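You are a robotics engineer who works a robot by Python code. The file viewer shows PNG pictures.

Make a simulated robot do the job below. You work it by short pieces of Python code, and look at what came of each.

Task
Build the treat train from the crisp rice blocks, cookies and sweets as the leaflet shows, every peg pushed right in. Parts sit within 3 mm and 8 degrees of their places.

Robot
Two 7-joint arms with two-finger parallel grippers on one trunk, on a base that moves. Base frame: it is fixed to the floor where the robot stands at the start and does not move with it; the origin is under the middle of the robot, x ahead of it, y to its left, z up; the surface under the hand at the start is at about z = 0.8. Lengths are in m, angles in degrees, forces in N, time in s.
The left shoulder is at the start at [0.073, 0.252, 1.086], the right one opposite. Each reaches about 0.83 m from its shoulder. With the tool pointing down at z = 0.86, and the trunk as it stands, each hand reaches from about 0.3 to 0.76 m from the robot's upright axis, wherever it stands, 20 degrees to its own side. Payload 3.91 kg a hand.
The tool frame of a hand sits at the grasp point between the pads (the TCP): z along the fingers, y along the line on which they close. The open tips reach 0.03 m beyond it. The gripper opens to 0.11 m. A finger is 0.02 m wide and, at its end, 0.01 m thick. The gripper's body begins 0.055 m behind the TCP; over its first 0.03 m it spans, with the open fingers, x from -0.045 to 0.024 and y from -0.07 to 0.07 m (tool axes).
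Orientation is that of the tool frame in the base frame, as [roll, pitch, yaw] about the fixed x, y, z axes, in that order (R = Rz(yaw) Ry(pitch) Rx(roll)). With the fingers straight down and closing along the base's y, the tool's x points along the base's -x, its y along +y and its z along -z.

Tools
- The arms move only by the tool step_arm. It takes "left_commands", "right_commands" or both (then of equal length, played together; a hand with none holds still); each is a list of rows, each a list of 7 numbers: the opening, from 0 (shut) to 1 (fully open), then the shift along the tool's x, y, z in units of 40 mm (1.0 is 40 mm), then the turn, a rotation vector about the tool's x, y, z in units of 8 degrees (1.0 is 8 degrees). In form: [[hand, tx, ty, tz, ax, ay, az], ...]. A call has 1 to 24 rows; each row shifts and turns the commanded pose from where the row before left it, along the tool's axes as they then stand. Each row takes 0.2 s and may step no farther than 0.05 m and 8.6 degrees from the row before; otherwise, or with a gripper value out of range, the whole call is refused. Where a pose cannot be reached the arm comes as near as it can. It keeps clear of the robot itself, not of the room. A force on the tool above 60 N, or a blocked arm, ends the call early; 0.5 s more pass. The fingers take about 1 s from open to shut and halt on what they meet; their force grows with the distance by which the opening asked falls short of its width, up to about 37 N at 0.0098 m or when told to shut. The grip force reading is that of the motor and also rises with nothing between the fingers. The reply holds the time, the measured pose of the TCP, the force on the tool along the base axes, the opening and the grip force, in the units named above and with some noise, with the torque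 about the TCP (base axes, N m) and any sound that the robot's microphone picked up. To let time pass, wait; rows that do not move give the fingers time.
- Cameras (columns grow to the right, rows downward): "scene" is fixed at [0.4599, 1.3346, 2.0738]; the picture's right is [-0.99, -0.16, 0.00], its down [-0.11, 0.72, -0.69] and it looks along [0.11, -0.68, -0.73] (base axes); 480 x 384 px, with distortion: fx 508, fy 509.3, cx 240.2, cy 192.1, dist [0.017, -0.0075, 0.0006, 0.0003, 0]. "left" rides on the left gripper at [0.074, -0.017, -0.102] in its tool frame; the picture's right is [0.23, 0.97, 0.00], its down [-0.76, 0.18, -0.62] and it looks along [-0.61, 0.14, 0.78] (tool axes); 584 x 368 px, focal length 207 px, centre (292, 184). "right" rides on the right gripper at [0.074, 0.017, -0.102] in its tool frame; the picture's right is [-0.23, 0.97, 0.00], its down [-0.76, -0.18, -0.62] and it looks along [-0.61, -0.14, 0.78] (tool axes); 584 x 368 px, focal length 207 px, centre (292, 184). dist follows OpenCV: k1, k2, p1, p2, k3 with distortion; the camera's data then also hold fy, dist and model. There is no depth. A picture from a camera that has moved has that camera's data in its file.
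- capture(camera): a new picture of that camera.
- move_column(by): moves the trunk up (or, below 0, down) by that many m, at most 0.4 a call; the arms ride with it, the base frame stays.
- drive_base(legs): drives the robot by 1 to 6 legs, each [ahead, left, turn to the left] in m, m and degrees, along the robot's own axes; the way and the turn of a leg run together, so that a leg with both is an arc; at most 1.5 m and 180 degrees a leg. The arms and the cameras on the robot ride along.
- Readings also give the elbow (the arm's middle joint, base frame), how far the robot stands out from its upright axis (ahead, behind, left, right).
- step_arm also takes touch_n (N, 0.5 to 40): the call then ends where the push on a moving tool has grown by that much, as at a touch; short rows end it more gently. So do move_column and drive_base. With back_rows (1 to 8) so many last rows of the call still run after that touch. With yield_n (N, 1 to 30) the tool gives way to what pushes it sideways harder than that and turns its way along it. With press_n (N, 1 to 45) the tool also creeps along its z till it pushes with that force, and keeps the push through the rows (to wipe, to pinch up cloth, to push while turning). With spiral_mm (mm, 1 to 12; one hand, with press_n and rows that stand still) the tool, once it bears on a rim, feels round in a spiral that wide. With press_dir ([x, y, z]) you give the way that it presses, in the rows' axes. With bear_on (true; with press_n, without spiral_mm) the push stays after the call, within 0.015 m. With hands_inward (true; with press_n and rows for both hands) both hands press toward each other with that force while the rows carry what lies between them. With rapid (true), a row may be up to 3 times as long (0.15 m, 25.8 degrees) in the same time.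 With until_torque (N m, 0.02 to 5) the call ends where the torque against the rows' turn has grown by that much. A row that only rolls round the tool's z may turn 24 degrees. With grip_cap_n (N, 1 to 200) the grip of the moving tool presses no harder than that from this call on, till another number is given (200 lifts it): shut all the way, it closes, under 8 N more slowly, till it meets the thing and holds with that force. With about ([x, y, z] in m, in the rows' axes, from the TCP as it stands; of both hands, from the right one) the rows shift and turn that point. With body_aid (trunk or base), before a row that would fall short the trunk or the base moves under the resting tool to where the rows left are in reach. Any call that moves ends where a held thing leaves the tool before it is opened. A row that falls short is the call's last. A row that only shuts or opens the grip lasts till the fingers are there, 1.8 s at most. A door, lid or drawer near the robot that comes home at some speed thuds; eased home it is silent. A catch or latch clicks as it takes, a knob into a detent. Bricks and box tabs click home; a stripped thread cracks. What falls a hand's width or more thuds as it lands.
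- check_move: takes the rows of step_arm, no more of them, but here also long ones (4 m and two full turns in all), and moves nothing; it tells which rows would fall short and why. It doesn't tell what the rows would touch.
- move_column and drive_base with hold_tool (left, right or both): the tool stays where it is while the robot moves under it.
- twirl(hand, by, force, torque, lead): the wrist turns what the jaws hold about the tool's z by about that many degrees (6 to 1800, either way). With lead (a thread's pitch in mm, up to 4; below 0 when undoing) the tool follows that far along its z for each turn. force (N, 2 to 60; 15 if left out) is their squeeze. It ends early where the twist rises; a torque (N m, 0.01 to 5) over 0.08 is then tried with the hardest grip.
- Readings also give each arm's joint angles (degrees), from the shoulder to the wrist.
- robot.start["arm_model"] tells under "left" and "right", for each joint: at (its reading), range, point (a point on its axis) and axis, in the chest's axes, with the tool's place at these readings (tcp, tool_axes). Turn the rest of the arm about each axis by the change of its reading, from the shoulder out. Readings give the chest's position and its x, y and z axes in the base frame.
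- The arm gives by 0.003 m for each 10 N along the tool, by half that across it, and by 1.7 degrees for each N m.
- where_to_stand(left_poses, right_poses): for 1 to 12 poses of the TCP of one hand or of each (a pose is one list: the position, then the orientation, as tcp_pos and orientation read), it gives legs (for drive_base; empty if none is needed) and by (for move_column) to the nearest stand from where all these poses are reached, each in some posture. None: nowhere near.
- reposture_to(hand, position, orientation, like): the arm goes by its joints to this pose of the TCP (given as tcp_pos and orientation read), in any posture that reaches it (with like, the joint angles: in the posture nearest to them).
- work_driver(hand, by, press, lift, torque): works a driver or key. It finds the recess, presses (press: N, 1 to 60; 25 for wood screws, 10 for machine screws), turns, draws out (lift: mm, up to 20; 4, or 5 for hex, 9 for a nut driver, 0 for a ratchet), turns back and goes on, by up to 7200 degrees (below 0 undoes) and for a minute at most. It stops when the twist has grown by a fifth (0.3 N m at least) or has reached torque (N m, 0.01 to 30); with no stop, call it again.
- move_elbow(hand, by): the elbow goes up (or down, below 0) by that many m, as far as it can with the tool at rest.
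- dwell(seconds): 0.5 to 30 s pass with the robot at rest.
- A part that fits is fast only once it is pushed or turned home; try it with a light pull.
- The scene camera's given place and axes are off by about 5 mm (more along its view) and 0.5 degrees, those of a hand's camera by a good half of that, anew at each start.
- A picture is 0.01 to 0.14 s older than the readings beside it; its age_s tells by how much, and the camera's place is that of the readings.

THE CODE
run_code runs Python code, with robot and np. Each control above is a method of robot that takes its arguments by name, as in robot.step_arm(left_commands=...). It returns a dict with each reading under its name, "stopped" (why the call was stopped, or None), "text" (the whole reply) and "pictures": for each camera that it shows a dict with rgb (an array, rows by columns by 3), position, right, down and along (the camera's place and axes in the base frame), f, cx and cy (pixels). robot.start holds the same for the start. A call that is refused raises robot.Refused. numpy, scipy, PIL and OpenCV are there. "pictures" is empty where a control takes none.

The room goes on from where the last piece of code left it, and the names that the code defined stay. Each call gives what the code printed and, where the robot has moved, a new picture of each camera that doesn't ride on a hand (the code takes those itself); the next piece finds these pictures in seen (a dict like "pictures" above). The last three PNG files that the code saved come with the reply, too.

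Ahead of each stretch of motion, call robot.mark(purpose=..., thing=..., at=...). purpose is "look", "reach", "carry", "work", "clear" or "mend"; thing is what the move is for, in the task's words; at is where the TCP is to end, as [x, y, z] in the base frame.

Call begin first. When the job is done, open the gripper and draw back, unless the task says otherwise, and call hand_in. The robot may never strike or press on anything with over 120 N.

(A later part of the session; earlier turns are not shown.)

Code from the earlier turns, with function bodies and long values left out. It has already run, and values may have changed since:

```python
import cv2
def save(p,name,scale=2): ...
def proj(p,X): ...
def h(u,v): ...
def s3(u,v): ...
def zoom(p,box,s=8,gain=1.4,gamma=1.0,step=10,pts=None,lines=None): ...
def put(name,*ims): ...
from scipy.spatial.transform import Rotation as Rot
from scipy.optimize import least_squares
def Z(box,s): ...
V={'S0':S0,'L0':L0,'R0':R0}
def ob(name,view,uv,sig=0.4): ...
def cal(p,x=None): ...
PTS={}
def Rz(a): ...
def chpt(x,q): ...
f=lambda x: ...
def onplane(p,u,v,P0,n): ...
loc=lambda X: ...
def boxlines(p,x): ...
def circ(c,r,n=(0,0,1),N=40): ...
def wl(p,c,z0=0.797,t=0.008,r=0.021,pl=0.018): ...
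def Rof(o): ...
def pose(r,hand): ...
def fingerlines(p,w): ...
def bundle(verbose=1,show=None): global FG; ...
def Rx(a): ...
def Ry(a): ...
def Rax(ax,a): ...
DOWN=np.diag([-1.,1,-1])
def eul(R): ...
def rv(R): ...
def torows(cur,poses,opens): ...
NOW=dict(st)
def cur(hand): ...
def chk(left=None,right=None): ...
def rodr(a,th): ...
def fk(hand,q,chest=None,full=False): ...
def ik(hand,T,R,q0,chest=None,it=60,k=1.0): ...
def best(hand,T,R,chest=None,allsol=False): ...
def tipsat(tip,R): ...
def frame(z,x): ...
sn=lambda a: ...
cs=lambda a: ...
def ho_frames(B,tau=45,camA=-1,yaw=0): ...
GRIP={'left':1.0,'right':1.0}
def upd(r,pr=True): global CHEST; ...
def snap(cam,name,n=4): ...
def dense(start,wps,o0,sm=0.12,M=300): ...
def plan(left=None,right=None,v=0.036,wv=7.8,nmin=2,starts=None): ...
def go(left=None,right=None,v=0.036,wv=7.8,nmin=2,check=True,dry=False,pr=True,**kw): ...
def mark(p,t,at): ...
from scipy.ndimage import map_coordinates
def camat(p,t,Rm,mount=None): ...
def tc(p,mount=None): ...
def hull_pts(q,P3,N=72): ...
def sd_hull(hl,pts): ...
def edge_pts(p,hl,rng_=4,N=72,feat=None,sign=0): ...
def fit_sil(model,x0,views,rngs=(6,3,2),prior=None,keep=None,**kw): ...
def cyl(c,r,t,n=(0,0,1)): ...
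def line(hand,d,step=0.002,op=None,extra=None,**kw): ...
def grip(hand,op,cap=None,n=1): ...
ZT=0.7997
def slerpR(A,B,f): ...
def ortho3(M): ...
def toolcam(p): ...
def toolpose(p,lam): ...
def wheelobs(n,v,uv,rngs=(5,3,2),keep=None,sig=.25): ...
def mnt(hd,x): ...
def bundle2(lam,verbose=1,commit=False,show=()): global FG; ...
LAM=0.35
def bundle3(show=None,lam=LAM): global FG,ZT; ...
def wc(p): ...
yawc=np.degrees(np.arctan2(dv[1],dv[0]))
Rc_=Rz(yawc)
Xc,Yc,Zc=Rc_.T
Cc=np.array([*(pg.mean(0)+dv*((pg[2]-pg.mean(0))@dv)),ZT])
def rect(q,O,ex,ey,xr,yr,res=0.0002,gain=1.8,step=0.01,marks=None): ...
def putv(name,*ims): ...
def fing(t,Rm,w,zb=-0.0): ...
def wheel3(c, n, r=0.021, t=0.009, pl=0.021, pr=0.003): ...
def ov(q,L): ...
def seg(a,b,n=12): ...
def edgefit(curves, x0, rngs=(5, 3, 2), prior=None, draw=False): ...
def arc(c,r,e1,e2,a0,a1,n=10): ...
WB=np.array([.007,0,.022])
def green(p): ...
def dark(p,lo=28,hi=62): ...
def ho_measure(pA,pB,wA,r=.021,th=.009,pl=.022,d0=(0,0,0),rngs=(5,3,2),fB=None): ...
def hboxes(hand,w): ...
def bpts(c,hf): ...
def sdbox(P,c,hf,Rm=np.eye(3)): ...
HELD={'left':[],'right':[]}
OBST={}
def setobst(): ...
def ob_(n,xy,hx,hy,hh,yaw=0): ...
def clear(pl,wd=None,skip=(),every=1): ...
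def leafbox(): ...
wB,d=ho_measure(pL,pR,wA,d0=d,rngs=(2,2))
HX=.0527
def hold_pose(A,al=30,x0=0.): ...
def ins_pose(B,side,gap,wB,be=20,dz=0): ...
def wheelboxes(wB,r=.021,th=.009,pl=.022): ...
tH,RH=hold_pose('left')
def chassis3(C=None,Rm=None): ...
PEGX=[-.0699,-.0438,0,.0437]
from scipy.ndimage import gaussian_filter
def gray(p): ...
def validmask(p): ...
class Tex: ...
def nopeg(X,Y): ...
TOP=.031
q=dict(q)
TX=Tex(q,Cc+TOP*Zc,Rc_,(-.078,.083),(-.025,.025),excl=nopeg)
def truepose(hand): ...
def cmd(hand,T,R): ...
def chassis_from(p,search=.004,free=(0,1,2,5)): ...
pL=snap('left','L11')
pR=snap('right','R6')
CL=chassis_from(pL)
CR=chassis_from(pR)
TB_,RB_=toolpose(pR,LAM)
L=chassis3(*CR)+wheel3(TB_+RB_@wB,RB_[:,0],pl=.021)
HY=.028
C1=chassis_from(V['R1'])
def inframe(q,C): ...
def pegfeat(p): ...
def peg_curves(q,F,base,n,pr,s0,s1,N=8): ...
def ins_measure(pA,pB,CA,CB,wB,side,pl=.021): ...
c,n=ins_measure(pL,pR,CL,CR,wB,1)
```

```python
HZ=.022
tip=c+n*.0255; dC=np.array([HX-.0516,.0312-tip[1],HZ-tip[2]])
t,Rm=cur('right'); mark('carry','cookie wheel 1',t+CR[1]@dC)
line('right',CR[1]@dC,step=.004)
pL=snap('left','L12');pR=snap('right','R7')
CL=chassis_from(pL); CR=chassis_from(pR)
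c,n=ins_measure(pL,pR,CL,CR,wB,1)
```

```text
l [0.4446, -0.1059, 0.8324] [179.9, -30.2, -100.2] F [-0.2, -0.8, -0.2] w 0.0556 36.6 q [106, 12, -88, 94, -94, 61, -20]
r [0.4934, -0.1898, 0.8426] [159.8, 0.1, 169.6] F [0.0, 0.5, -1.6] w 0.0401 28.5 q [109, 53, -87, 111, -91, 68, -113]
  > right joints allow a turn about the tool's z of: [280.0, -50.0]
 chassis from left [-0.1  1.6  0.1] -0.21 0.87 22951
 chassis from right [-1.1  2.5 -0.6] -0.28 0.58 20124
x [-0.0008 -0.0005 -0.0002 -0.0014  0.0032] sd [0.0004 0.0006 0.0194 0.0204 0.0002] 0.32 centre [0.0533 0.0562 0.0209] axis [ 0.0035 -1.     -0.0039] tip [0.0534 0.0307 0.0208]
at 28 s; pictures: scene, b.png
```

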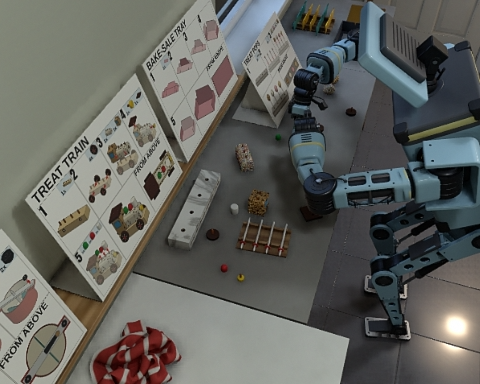

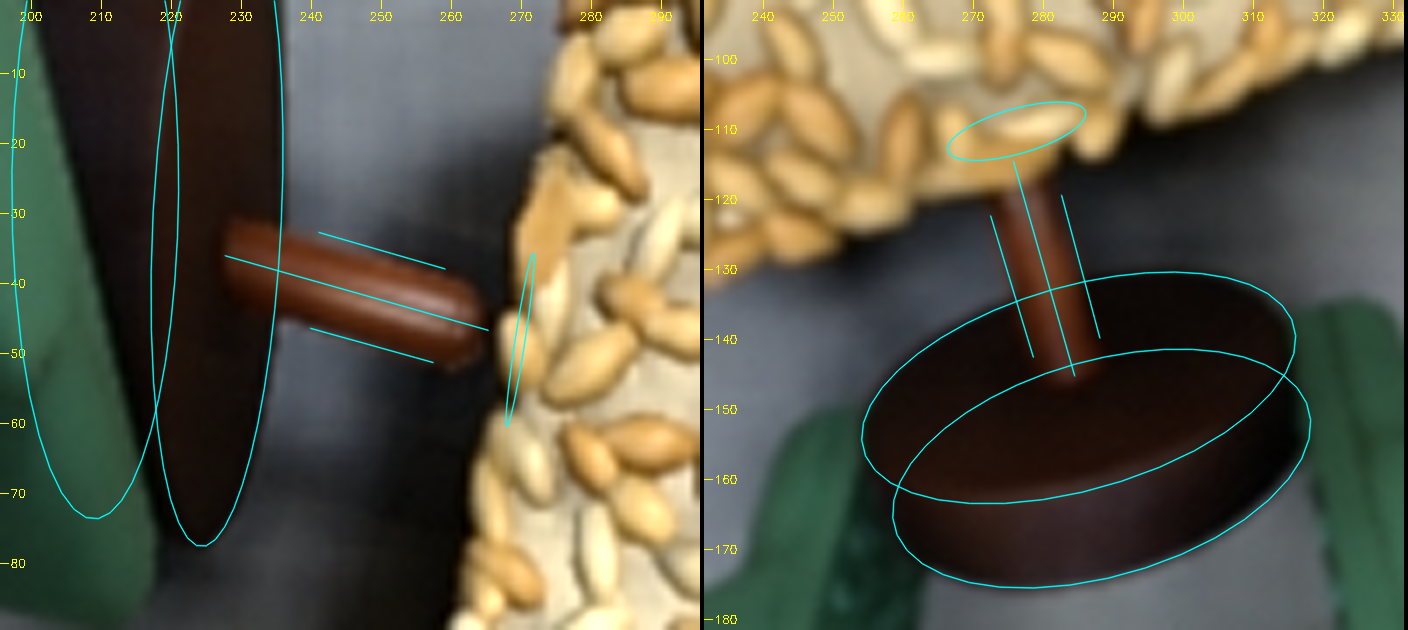

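```python
def rowsW(hand,ds,op=None):
    t,Rm=cur(hand); o=GRIP[hand] if op is None else op
    return [[o]+(Rm.T@np.array(d,float)/.04).tolist()+[0,0,0] for d in ds]
nin=-CR[1][:,1]; t0=cur('right')[0]
mark('work','cookie wheel 1',t0+nin*.0237)
ds=[nin*.0015+[0,0,.001]-.0005*Xc]+[nin*.002]*12
r=upd(robot.step_arm(right_commands=rowsW('right',ds),touch_n=5)); print(r['right_torque'],r['left_torque'],(cur('right')[0]-t0)@Rc_)
pL=snap('left','L13');pR=snap('right','R8')
CL=chassis_from(pL); CR=chassis_from(pR)
def wheel_in(pB,CB,wB):
    TB_,RB_=toolpose(pB,LAM); return CB[1].T@(TB_+RB_@wB-CB[0])
print(wheel_in(pR,CR,wB))
def view2(pA,pB,CB,wB,name='b.png',pl=.021):
    TB_,RB_=toolpose(pB,LAM); L=wheel3(TB_+RB_@wB,RB_[:,0],pl=pl)[:3]; cA=proj(wc(pA),TB_+RB_@wB)[0].astype(int)
    cA=[np.clip(cA[0],60,520),np.clip(cA[1],50,300)]
    put(name,zoom(pA,(cA[0]-60,cA[1]-50,cA[0]+60,cA[1]+60),6,gain=2),zoom(pB,(230,85,350,195),6,gain=2,lines=ov(wc(pB),L)))
view2(pL,pR,CR,wB)
```

```text
l [0.4434, -0.1062, 0.8342] [179.9, -30.0, -100.6] F [-2.7, 0.0, 0.6] w 0.0556 37.0 q [106, 12, -88, 94, -94, 62, -20]
r [0.4702, -0.1845, 0.8462] [159.9, 0.3, 169.5] F [2.5, -1.0, -0.1] w 0.0401 29.4 q [109, 55, -87, 116, -93, 68, -109]
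  > right joints allow a turn about the tool's z of: [280.0, -60.0]
[-0.06, -0.05, -0.06] [-0.17, -0.06, -0.15] [-0.0011 -0.0238  0.0036]
 chassis from left [0.4 0.3 1.1] -0.64 0.86 22938
 chassis from right [-1.8  1.6  1.4] -0.69 0.5 27824
[0.0532 0.0336 0.0219]
at 31 s; pictures: scene, b.png
```

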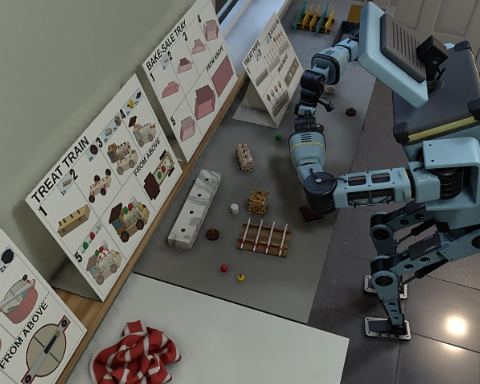

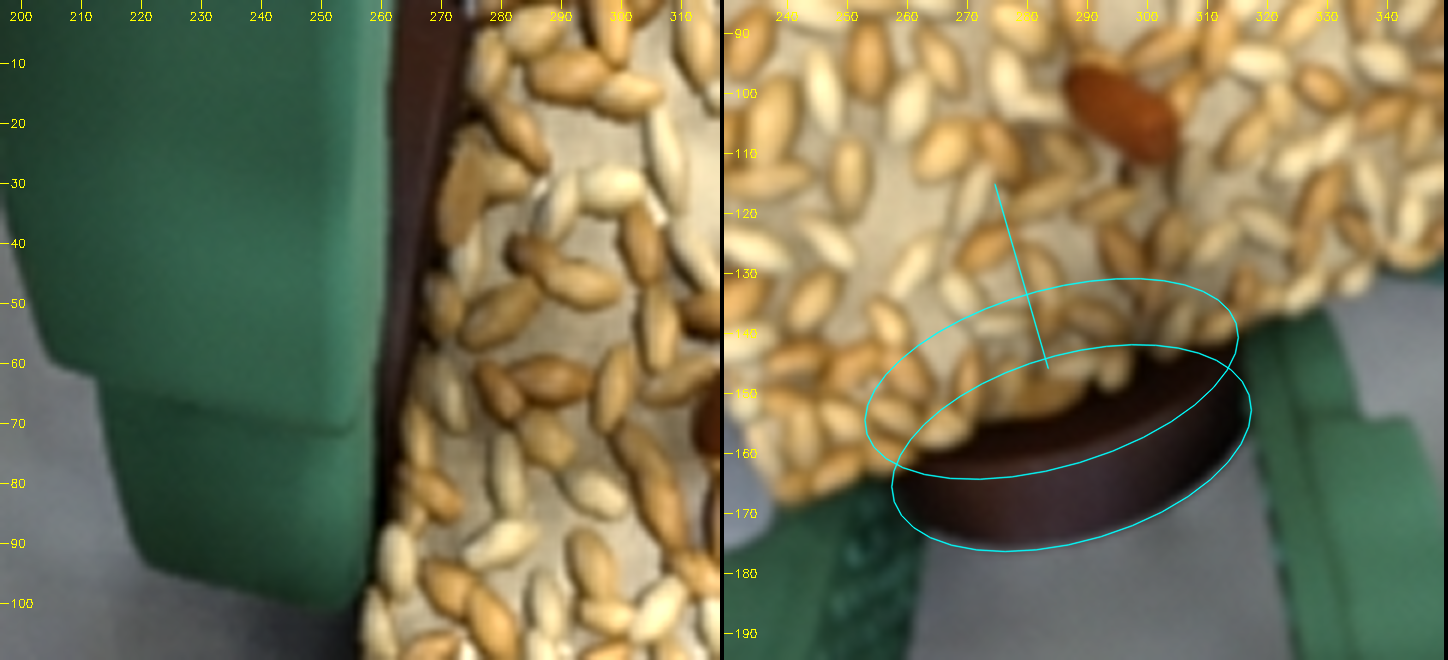

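```python
t0=cur('right')[0]; tl0=cur('left')[0]
r=upd(robot.step_arm(right_commands=[[0,0,0,0,0,0,0]]*6,press_n=14,press_dir=[1,0,0])); print(r['right_torque'],r['left_torque'],(cur('right')[0]-t0)@Rc_,(cur('left')[0]-tl0)@Rc_)
pL=snap('left','L14');pR=snap('right','R9')
CL=chassis_from(pL); CR=chassis_from(pR)
print(wheel_in(pR,CR,wB)); view2(pL,pR,CR,wB)
```

```text
l [0.4403, -0.1054, 0.8329] [179.8, -30.0, -101.3] F [-10.9, 2.9, 2.1] w 0.0556 36.6 q [106, 12, -88, 95, -94, 62, -21]
r [0.4642, -0.1873, 0.8444] [160.0, 0.6, 168.9] F [10.5, -4.3, 0.5] w 0.0401 29.2 q [108, 55, -87, 118, -94, 68, -108]
  > right joints allow a turn about the tool's z of: [280.0, -60.0]
[-0.1, -0.15, -0.22] [-0.15, -0.03, -0.56] [ 0.0038 -0.0054 -0.0018] [-0.0002 -0.0032 -0.0013]
 chassis from left [ 0.3 -3.1  0.8] -1.47 0.86 22861
 chassis from right [ 1.  -2.4  0.3] -1.69 0.48 27989
[0.0532 0.0336 0.022 ]
at 32 s; pictures: scene, b.png
```

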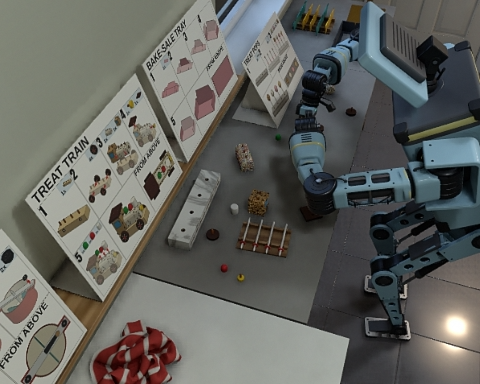

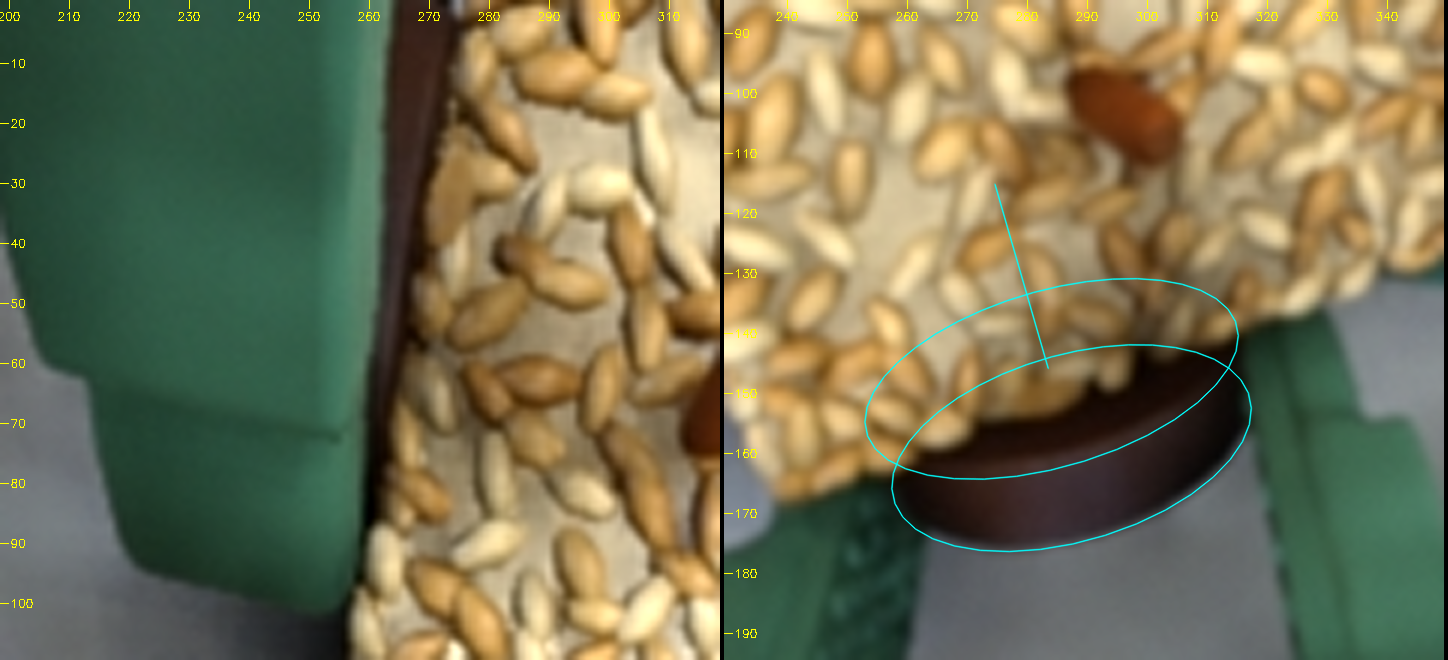

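```python
t0=cur('right')[0]
r=upd(robot.step_arm(right_commands=[[0,-.002/.04,0,0,0,0,0]]*5+[[0]*7]*2)); print((cur('right')[0]-t0)@Rc_)
pR=snap('right','R10'); CR=chassis_from(pR); print(wheel_in(pR,CR,wB))
```

```text
l [0.4445, -0.1063, 0.8331] [180.0, -30.2, -100.4] F [-0.7, -0.2, 2.7] w 0.0556 36.6 q [106, 12, -88, 94, -94, 62, -20]
r [0.4713, -0.1861, 0.846] [160.2, 0.3, 169.5] F [0.5, 0.3, 1.0] w 0.0401 28.6 q [109, 54, -87, 116, -93, 68, -109]
  > right joints allow a turn about the tool's z of: [280.0, -60.0]
[-0.0025  0.0068  0.0016]
 chassis from right [-1.   2.8  0.9] -0.39 0.49 27792
[0.0535 0.0335 0.0224]
at 34 s; pictures: scene
```

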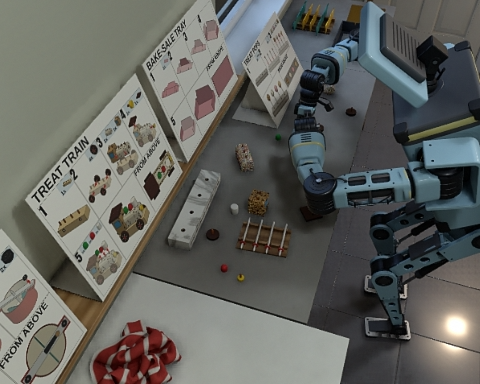

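```python
t0=cur('right')[0]
r=upd(robot.step_arm(right_commands=[[0,-.0015/.04,0,0,0,0,0]]*2+[[0]*7]*2)); print((cur('right')[0]-t0)@Rc_)
pR=snap('right','R11'); CR=chassis_from(pR); print(wheel_in(pR,CR,wB))
```

```text
l [0.4468, -0.1052, 0.8322] [-180.0, -30.1, -100.0] F [2.5, -2.4, 1.7] w 0.0556 36.9 q [106, 12, -88, 94, -94, 61, -20]
r [0.4734, -0.1868, 0.8453] [160.1, 0.2, 169.5] F [-2.0, 1.9, -0.2] w 0.0401 28.7 q [108, 54, -87, 116, -93, 68, -110]
  > right joints allow a turn about the tool's z of: [280.0, -60.0]
[ 0.0003  0.0022 -0.0007]
 chassis from right [-0.3  4.4  0.5] -0.03 0.49 27733
[0.0536 0.0336 0.0225]
at 35 s; pictures: scene
```

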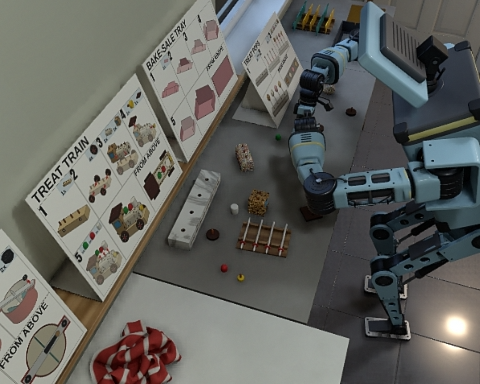

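```python
Cc=Cc+Rc_@np.array([0,.0025,0]); setobst()
HELD['right']=[]
def mounted(sx,sy): OBST['m%d%d'%(sx,sy)]=(Cc+sx*HX*Xc+sy*.033*Yc+HZ*Zc,np.array([.017,.005,.017]),Rc_)
mounted(1,1)
Hp=np.array([.48,-.09,.92])
def ho_poses(B,wA,back=.055):
    RA,RB=ho_frames(B); return (Hp-RA@wA,RA),(Hp-RB@(WB+[0,0,back]),RB)
WB=np.array([.007,0,.0225])
(tA,RA),(tB,RB)=ho_poses('left',np.array([0,0,.027]))
tl,Rl=cur('left'); tr,Rr=cur('right')
RP=Rz(yawc+90)@DOWN; g=np.array([*PTS['w3'][:2],ZT+.031])
GRIP['left']=.62;GRIP['right']=.44
wl_=[(tl-Rl[:,2]*.05,Rl,.62),(tB,RB,.58)]
wr_=[(tr-Rr[:,2]*.05+.004*Yc,Rr,.44),(g+[0,0,.05],RP,.53)]
pl=go(left=wl_,right=wr_,dry=True); clear(pl)
pl2=plan(right=[(g,RP,.53)],starts={'right':wr_[-1][:2]}); pl2['left']=([wl_[-1][:2]]*len(pl2['right'][0]),[.58]*30); clear(pl2)
print(chk(left=[w[:2] for w in wl_]+[(tB,RB)]*3,right=[w[:2] for w in wr_]+[(g,RP),(g+[0,0,.06],RP),(tA,RA)]))
GRIP['left']=0;GRIP['right']=0
```

```text
7 rows: every row is in reach
{'hands': (12, 0), 'l-table': (12, 0), 'l-chassis': (6, 1), 'r-table': (14, 0), 'r-chassis': (6, 0), 'r-cpegs': (24, 3), 'r-w3p': (21, 4), 'r-m11': (4, 0)}
{'hands': (129, 0), 'r-table': (1, 2), 'r-chassis': (6, 2), 'r-w3': (7, 2), 'r-w3p': (23, 0)}
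every row is in reach
at 35 s; pictures: scene
```

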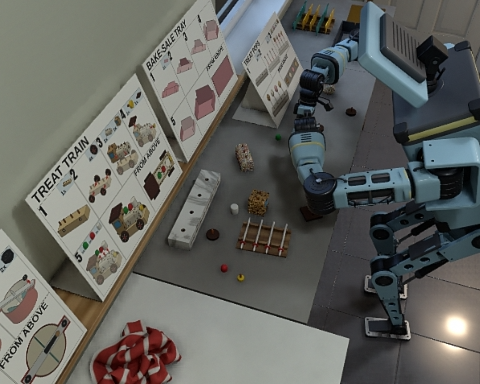

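```python
def release(A,B,oA=.62,oB=.44):
    r=robot.step_arm(**{B+'_commands':[[oB,0,0,0,0,0,0]]*2,A+'_commands':[[0,0,0,0,0,0,0],[oA,0,0,0,0,0,0]]}); GRIP[A]=oA;GRIP[B]=oB; return upd(r)
mark('clear','cookie wheel 1',wr_[0][0])
release('left','right')
tl,Rl=cur('left'); tr,Rr=cur('right')
wl_=[(tl-Rl[:,2]*.05,Rl,.62),(tB,RB,.58)]
wr_=[(tr-Rr[:,2]*.05+.004*Yc,Rr,.44),(g+[0,0,.045],RP,.52)]
mark('reach','cookie wheel 2',g)
go(left=wl_,right=wr_,v=.03)
def see_wheel(hand,name,xy,r=.021,th=.009,rngs=(8,4,2),fitz=True,out='a.png',keep=None,**kw):
    p=snap(hand,name); q=wc(p)
    x,E,m=fit_sil(lambda x:cyl([x[0],x[1],x[2]],r,th),[xy[0],xy[1],ZT],[q],rngs=rngs,prior=[.05,.05,.002],keep=keep,**(kw or {'sign':1}))
    t,Rm=toolpose(p,LAM); print(' seen',x,round(m,2),'in tool',Rm.T@(x-t),'n',len(E[0]))
    c=proj(q,x)[0].astype(int); c=[np.clip(c[0],80,500),np.clip(c[1],65,300)]
    put(out,zoom(p,(c[0]-80,c[1]-65,c[0]+80,c[1]+65),5,gain=2,pts=E[0]))
    return x
x=see_wheel('right','R12',PTS['w3'])
pL=snap('left','L15'); save(pL,'b.png')
```

```text
l [0.4453, -0.1056, 0.8331] [179.8, -30.0, -100.1] F [0.5, -0.4, 1.4] w 0.0685 0.1 q [106, 12, -88, 94, -94, 62, -20]
r [0.473, -0.188, 0.8459] [160.1, 0.2, 169.5] F [0.7, -0.4, -0.1] w 0.0482 0.0 q [108, 54, -86, 115, -93, 68, -110]
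  > left joints allow a turn about the tool's z of: [150.0, -190.0]
  > right joints allow a turn about the tool's z of: [280.0, -60.0]
l [0.4802, -0.0287, 0.9697] [-179.4, -45.1, -90.2] F [-0.7, -0.4, -0.5] w 0.0635 0.0 q [109, 29, -73, 106, -85, 60, -17]
r [0.4162, -0.2563, 0.8779] [179.8, -0.3, 169.9] F [0.5, -0.4, -0.3] w 0.0574 0.1 q [117, 60, -90, 126, -93, 89, -104]
  > left joints allow a turn about the tool's z of: [150.0, -190.0]
  > right joints allow a turn about the tool's z of: [270.0, -70.0]
 seen [ 0.4153 -0.2587  0.7994] 0.1 in tool [ 0.0002 -0.0027  0.0781] n 72
at 39 s; pictures: scene, a.png, b.png
```

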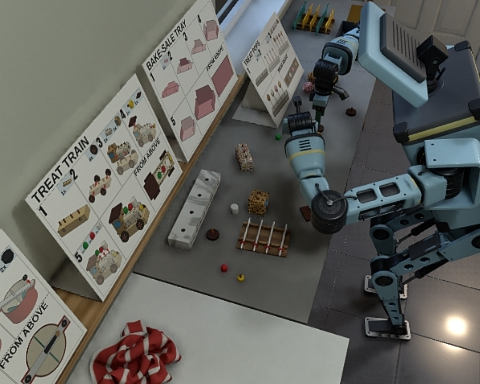

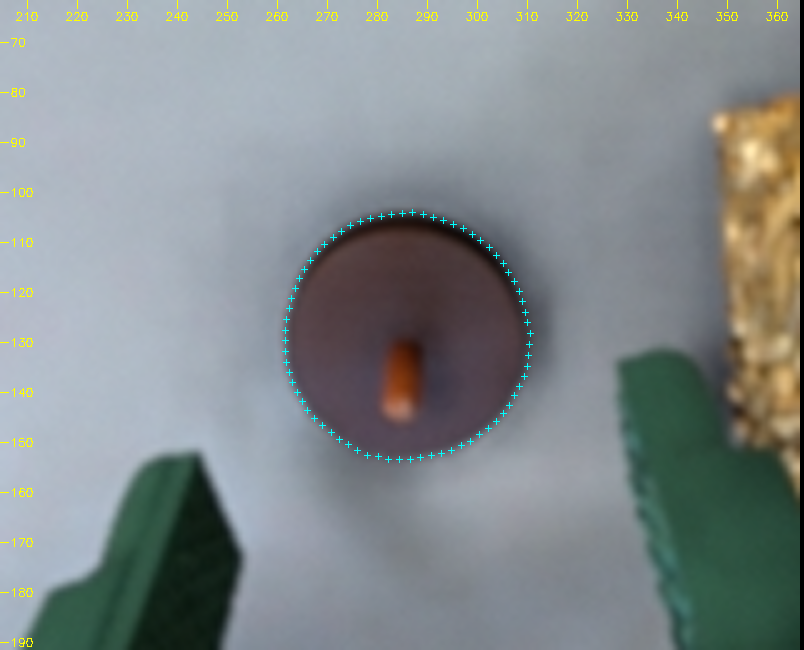

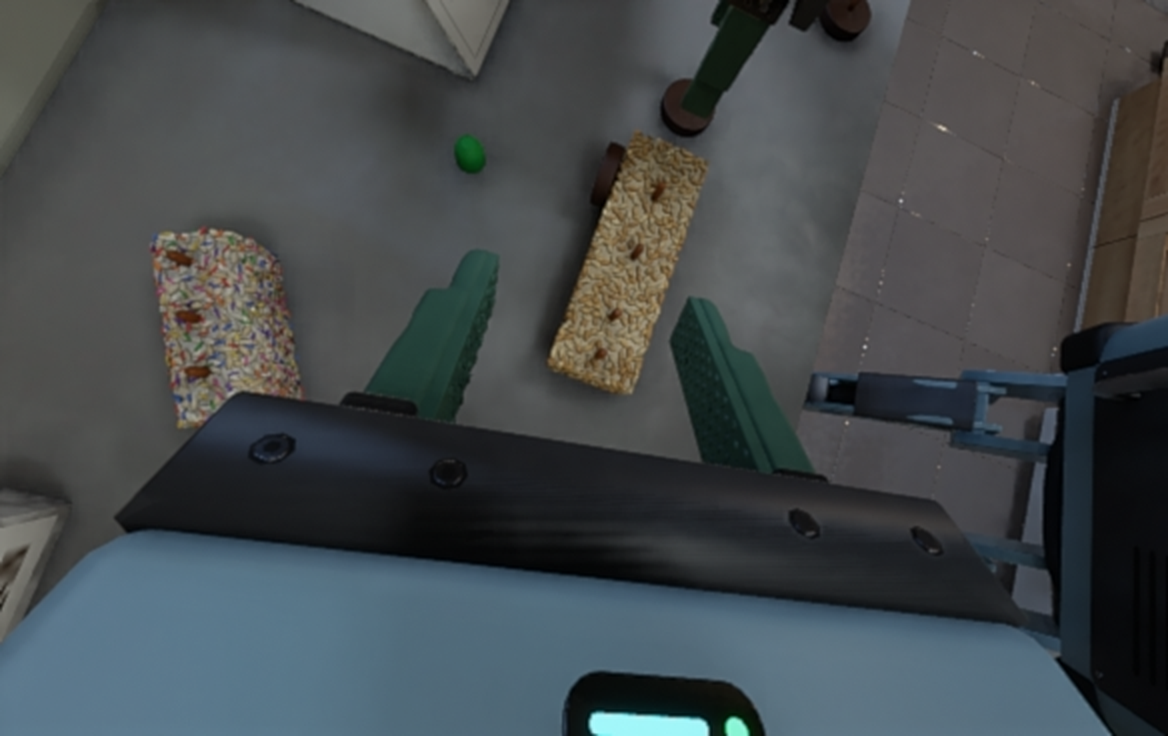

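```python
t1,R1=truepose('right'); t,Rm=cur('right')
go(right=[(t+(x+[0,0,.0345]-t1),Rm,.5)],v=.02)
x=see_wheel('right','R13',x,rngs=(5,3,2))
```

```text
l [0.4802, -0.0288, 0.9696] [-179.4, -45.1, -90.2] F [0.1, -1.1, 0.6] w 0.0635 0.0 q [109, 29, -73, 106, -85, 60, -17]
r [0.4128, -0.2576, 0.8344] [179.7, -0.3, 170.0] F [-0.2, 0.3, -0.1] w 0.0557 0.1 q [112, 60, -92, 126, -99, 84, -104]
  > right joints allow a turn about the tool's z of: [270.0, -70.0]
 seen [ 0.4138 -0.2571  0.8006] 0.1 in tool [-0.0007  0.0004  0.0338] n 70
at 40 s; pictures: scene, a.png
```

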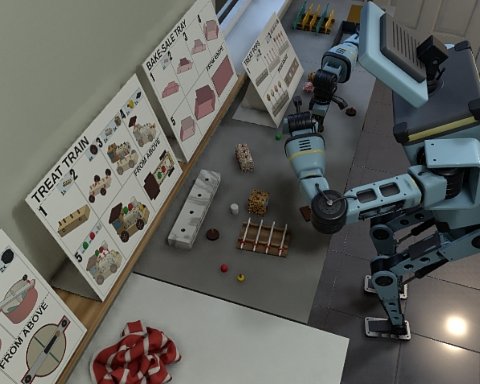

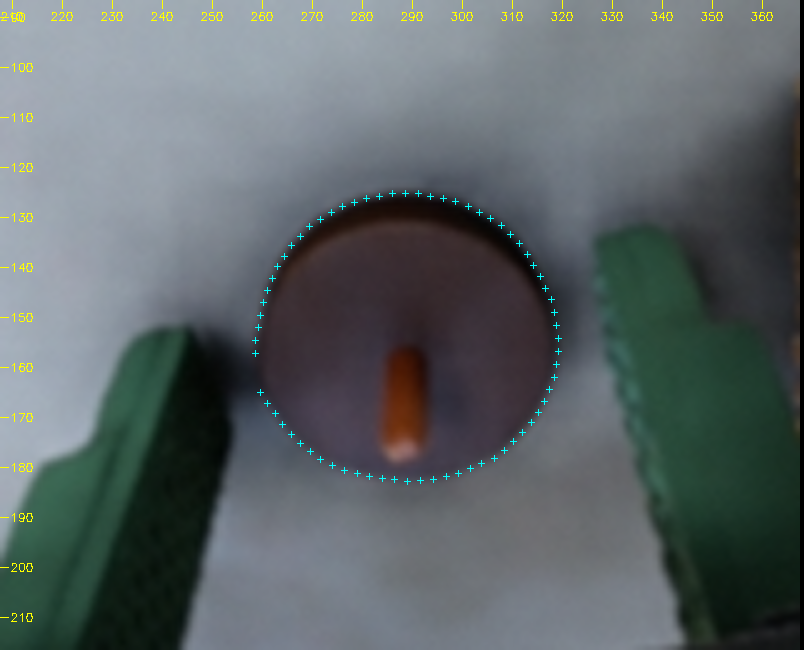

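```python
def shut(hand,d=(0,0,0),pre=.44,cap=25):
    r=upd(robot.step_arm(**{hand+'_commands':[[pre]+(np.array(d)/.04).tolist()+[0,0,0],[0,0,0,0,0,0,0]]},grip_cap_n=cap)); GRIP[hand]=0; return r
def held_wheel(hand,name,x0=(0,0,.032),n=(0,0,-1),r=.021,th=.009,half=26,**kw):
    p=snap(hand,name); q=tc(p); u0=proj(q,np.array(x0))[0][0]
    x,E,m=fit_sil(lambda x:cyl(x,r,th,n),x0,[q],rngs=(4,3,2),prior=[.01,.0005,.002],keep=lambda i,e:np.abs(e[:,0]-u0)<half,**(kw or {'sign':1})); print(' held',x,round(m,2),len(E[0]))
    return x+np.array(n)*th/2
shut('right',(-.0005,0,.0022))
assert NOW['right_gripper_width']>.037
wA=held_wheel('right','R14')
del OBST['w3'],OBST['w3p']
(tA,RA),(tB,RB)=ho_poses('left',wA)
tr,Rr=cur('right')
wr_=[(tr+[.005,0,.06],Rr),(tA+[0,-.04,-.005],slerpR(Rr,RA,.9)),cmd('right',tA,RA)]
HELD['right']=[(wA,np.array([.017,.017,.0045]))]
pl=go(right=wr_,dry=True); clear(pl)
```

```text
l [0.4802, -0.0288, 0.9696] [-179.4, -45.1, -90.2] F [-0.3, 0.0, -0.9] w 0.0635 0.1 q [109, 29, -73, 106, -85, 60, -17]
r [0.4128, -0.2593, 0.8304] [179.7, -0.3, 170.0] F [-0.2, -0.2, -0.3] w 0.0402 21.5 q [111, 60, -92, 125, -100, 84, -104]
  > right joints allow a turn about the tool's z of: [280.0, -70.0]
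 held [-0.0008 -0.0002  0.0308] 0.09 45
10 rows: every row is in reach
{'hands': (27, 9), 'r-table': (13, 0), 'r-chassis': (20, 0)}
at 41 s; pictures: scene
```

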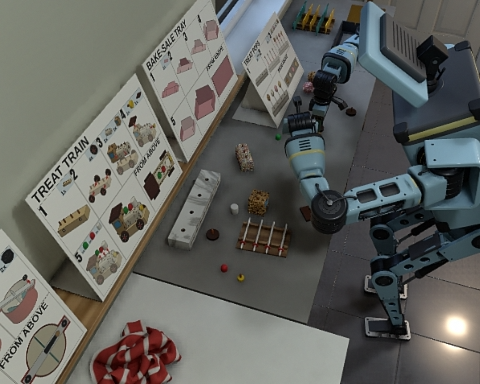

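```python
mark('carry','cookie wheel 2',tA)
go(right=wr_)
wA=held_wheel('right','R15',x0=wA+[0,0,.0045])
pR=V['R15']; pL=snap('left','L16')
wB,d=ho_measure(pR,pL,wA)
```

```text
l [0.4801, -0.0288, 0.9698] [-179.5, -45.1, -90.4] F [-0.1, 0.0, 0.2] w 0.0635 0.0 q [110, 29, -73, 106, -85, 60, -17]
r [0.4775, -0.1071, 0.9402] [135.1, 0.2, 179.7] F [0.0, 0.2, 0.3] w 0.0402 21.8 q [108, 51, -76, 113, -72, 58, -125]
  > right joints allow a turn about the tool's z of: [350.0, -50.0]
 held [-0.0008 -0.0001  0.0311] 0.09 47
d [ 0.0009  0.001  -0.0006] sd [0.0004 0.0004 0.0003] 0.5 wheel in B [0.0091 0.0025 0.0759] axis [ 1.      0.0022 -0.0009]
at 44 s; pictures: scene, a.png
```

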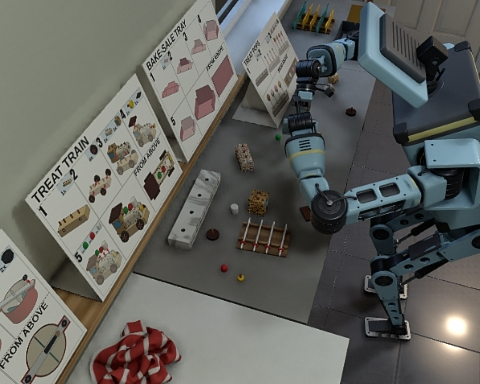

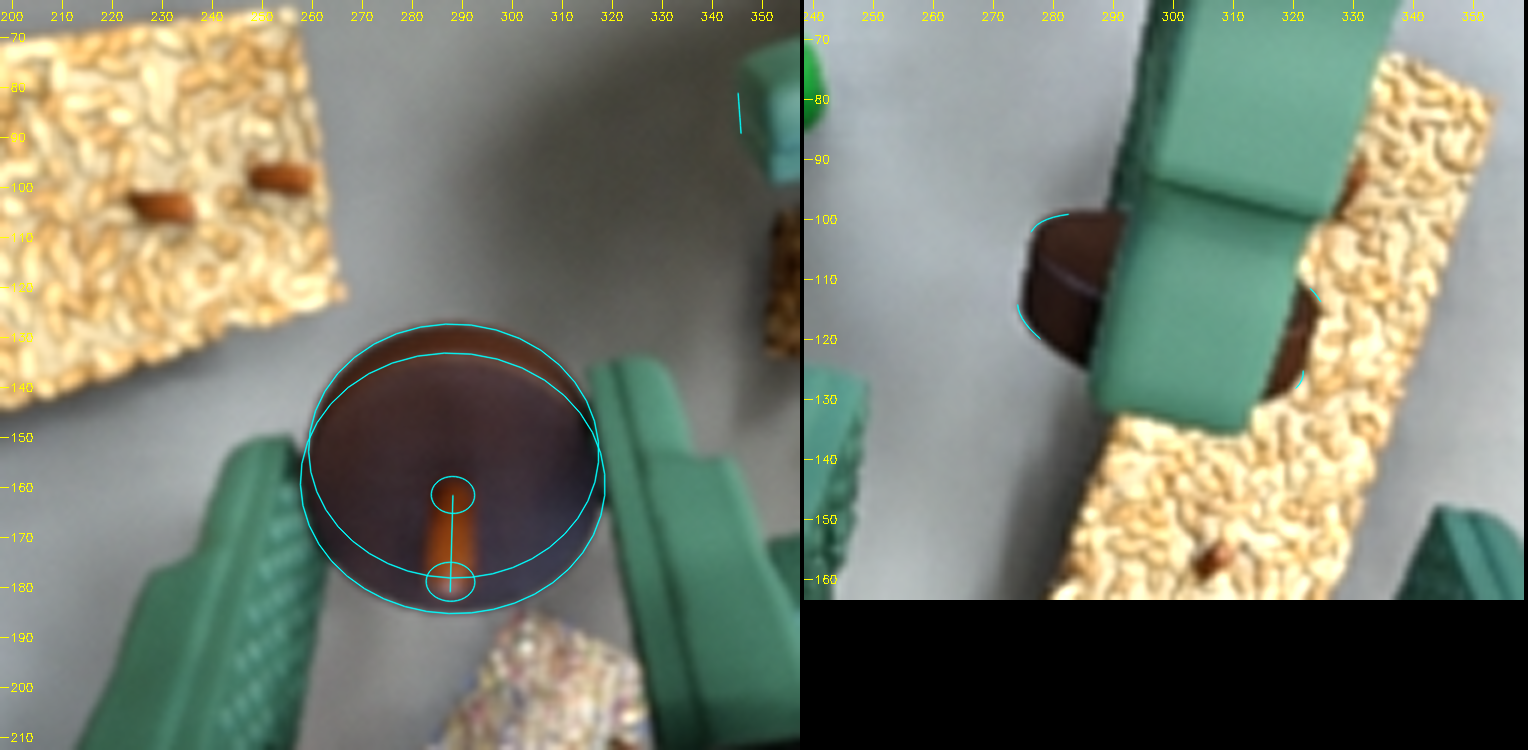

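```python
def take(B,A,wA,wB,d,thing,nm,**kw):
    t,Rm=cur(B); g=t+Rm@(wB-WB); mark('reach',thing,g)
    go(**{B:[(g,Rm,.5)]},v=.02)
    pA=snap(A,nm+'a');pB=snap(B,nm+'b'); wB,d=ho_measure(pA,pB,wA,d0=d,rngs=(3,2,2))
    if np.abs(wB-WB).max()>.0035: print('not shutting'); return wB,d
    shut(B,wB-WB,cap=30)
    pA=snap(A,nm+'c');pB=snap(B,nm+'d'); return ho_measure(pA,pB,wA,d0=d,rngs=(2,2))
wB,d=take('left','right',wA,wB,d,'cookie wheel 2','H2')
def plan_ins(A,B,side,wB):
    tH,RH=hold_pose(A); tI,RI=ins_pose(B,side,.029,wB,dz=.004); sg=1 if A=='left' else -1
    ta,Ra=cur(A); tb,Rb=cur(B)
    wa=[(ta-Ra[:,2]*.04,Ra,.6),(tH-RH[:,2]*.075+[0,sg*.01,0],slerpR(Ra,RH,.9),.68),cmd(A,tH-RH[:,2]*.04,RH)+(.68,)]
    wb=[(tb-Rb[:,0]*.02,Rb),(tI+side*.006*Yc+[0,-sg*.005,.04],slerpR(Rb,RI,.9)),cmd(B,tI,RI)]
    HELD[A]=[];HELD[B]=wheelboxes(wB); g0=GRIP[A]; GRIP[A]=.52
    pl=go(**{A:wa,B:wb},dry=True); clear(pl); GRIP[A]=g0
    print(chk(**{A:[w[:2] for w in wa]+[(tH,RH)]*2,B:[w[:2] for w in wb]+[(tI,RI),ins_pose(B,side,0,wB)]}))
    return wa,wb
wa,wb=plan_ins('right','left',1,wB)
```

```text
l [0.4778, -0.0696, 0.933] [-179.5, -45.0, -90.4] F [0.4, -0.1, -0.1] w 0.0554 0.0 q [108, 23, -78, 103, -90, 56, -15]
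r [0.4776, -0.1076, 0.9402] [135.1, 0.3, 179.7] F [-0.5, 0.4, -0.1] w 0.0402 21.9 q [108, 51, -76, 113, -72, 58, -125]
  > left joints allow a turn about the tool's z of: [150.0, -280.0]
d [0.001  0.0009 0.0005] sd [0.0004 0.0002 0.0004] 0.3 wheel in B [ 0.007  -0.0003  0.0229] axis [ 1.      0.0038 -0.0029]
l [0.4778, -0.0695, 0.9331] [-179.4, -45.0, -90.4] F [0.7, -0.3, -0.3] w 0.0401 29.2 q [108, 23, -78, 103, -90, 56, -15]
r [0.4775, -0.1076, 0.9401] [135.1, 0.3, 179.7] F [-0.6, -0.4, -0.7] w 0.0402 21.6 q [108, 51, -76, 113, -72, 58, -125]
  > left joints allow a turn about the tool's z of: [150.0, -280.0]
d [ 0.0002  0.0016 -0.0008] sd [0.0003 0.0002 0.0003] 0.25 wheel in B [0.0065 0.0002 0.0216] axis [ 1.      0.0034 -0.003 ]
16 rows: every row is in reach
{'hands': (23, 0), 'l-table': (5, 15), 'l-chassis': (9, 15), 'l-cpegs': (24, 5), 'r-chassis': (12, 15), 'r-m11': (7, 15)}
every row is in reach
at 46 s; pictures: scene, a.png
```

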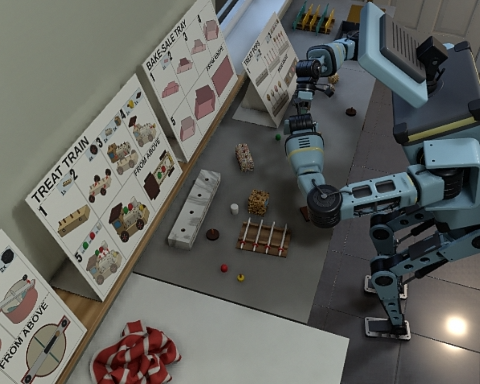

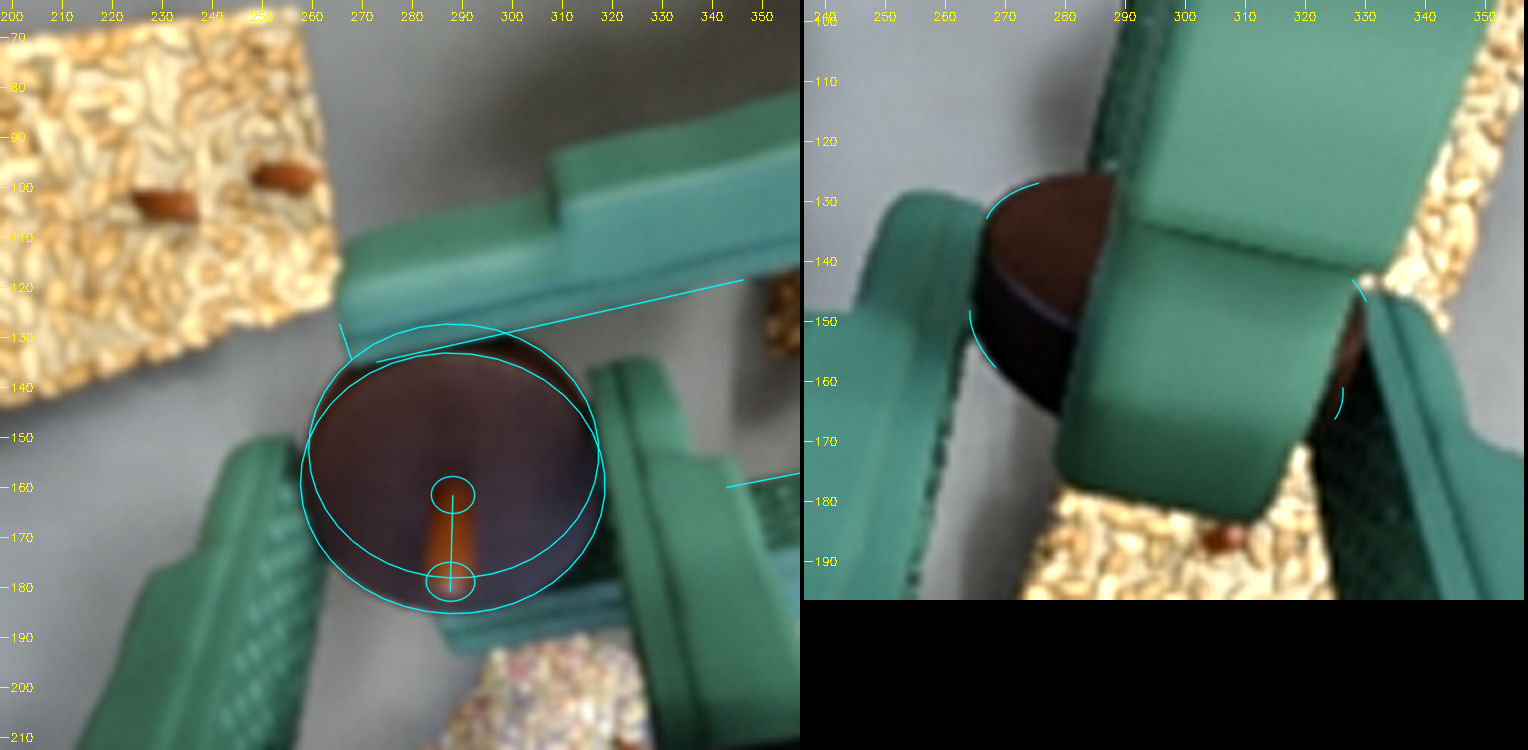

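```python
def to_ins(A,B,wa,wb,thing,nm):
    mark('carry',thing,wb[-1][0])
    grip(A,.52); go(**{A:wa,B:wb})
    pA=snap(A,nm+'a');pB=snap(B,nm+'b'); CA=chassis_from(pA,search=.008); CB=chassis_from(pB,search=.008)
    return pA,pB,CA,CB
pA,pB,CA,CB=to_ins('right','left',wa,wb,'cookie wheel 2','I2')
print(wheel_in(pB,CB,wB))
TB_,RB_=toolpose(pB,LAM); W3=wheel3(TB_+RB_@wB,RB_[:,0],pl=.021)
put('a.png',zoom(pA,(130,0,450,230),4,gain=1.6,lines=ov(wc(pA),chassis3(*CA)+W3)))
put('b.png',zoom(pB,(130,0,450,230),4,gain=1.6,lines=ov(wc(pB),chassis3(*CB)+W3)))
```

```text
l [0.4777, -0.0695, 0.933] [-179.4, -45.0, -90.4] F [0.0, -0.3, -0.1] w 0.0401 28.7 q [108, 23, -78, 103, -90, 56, -15]
r [0.4776, -0.1076, 0.9401] [135.1, 0.3, 179.7] F [0.6, 0.4, -0.1] w 0.0573 0.1 q [108, 51, -76, 113, -72, 58, -125]
  > right joints allow a turn about the tool's z of: [350.0, -50.0]
l [0.5204, -0.0733, 0.8478] [-159.9, -0.5, 169.5] F [0.3, 1.1, -0.3] w 0.0401 29.1 q [109, 8, -85, 79, -91, 74, -122]
r [0.4388, -0.1506, 0.8685] [-179.9, -29.5, 79.9] F [0.0, -0.5, -0.5] w 0.0752 0.0 q [110, 57, -88, 124, -91, 59, -15]
  > left joints allow a turn about the tool's z of: [50.0, -290.0]
  > right joints allow a turn about the tool's z of: [180.0, -150.0]
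 chassis from right [-0.7 -0.5 -1.1] -0.15 0.69 28341
 chassis from left [-0.5  0.3  0.3] -0.05 0.79 14856
[-0.0515  0.0607  0.0256]
at 50 s; pictures: scene, a.png, b.png
```

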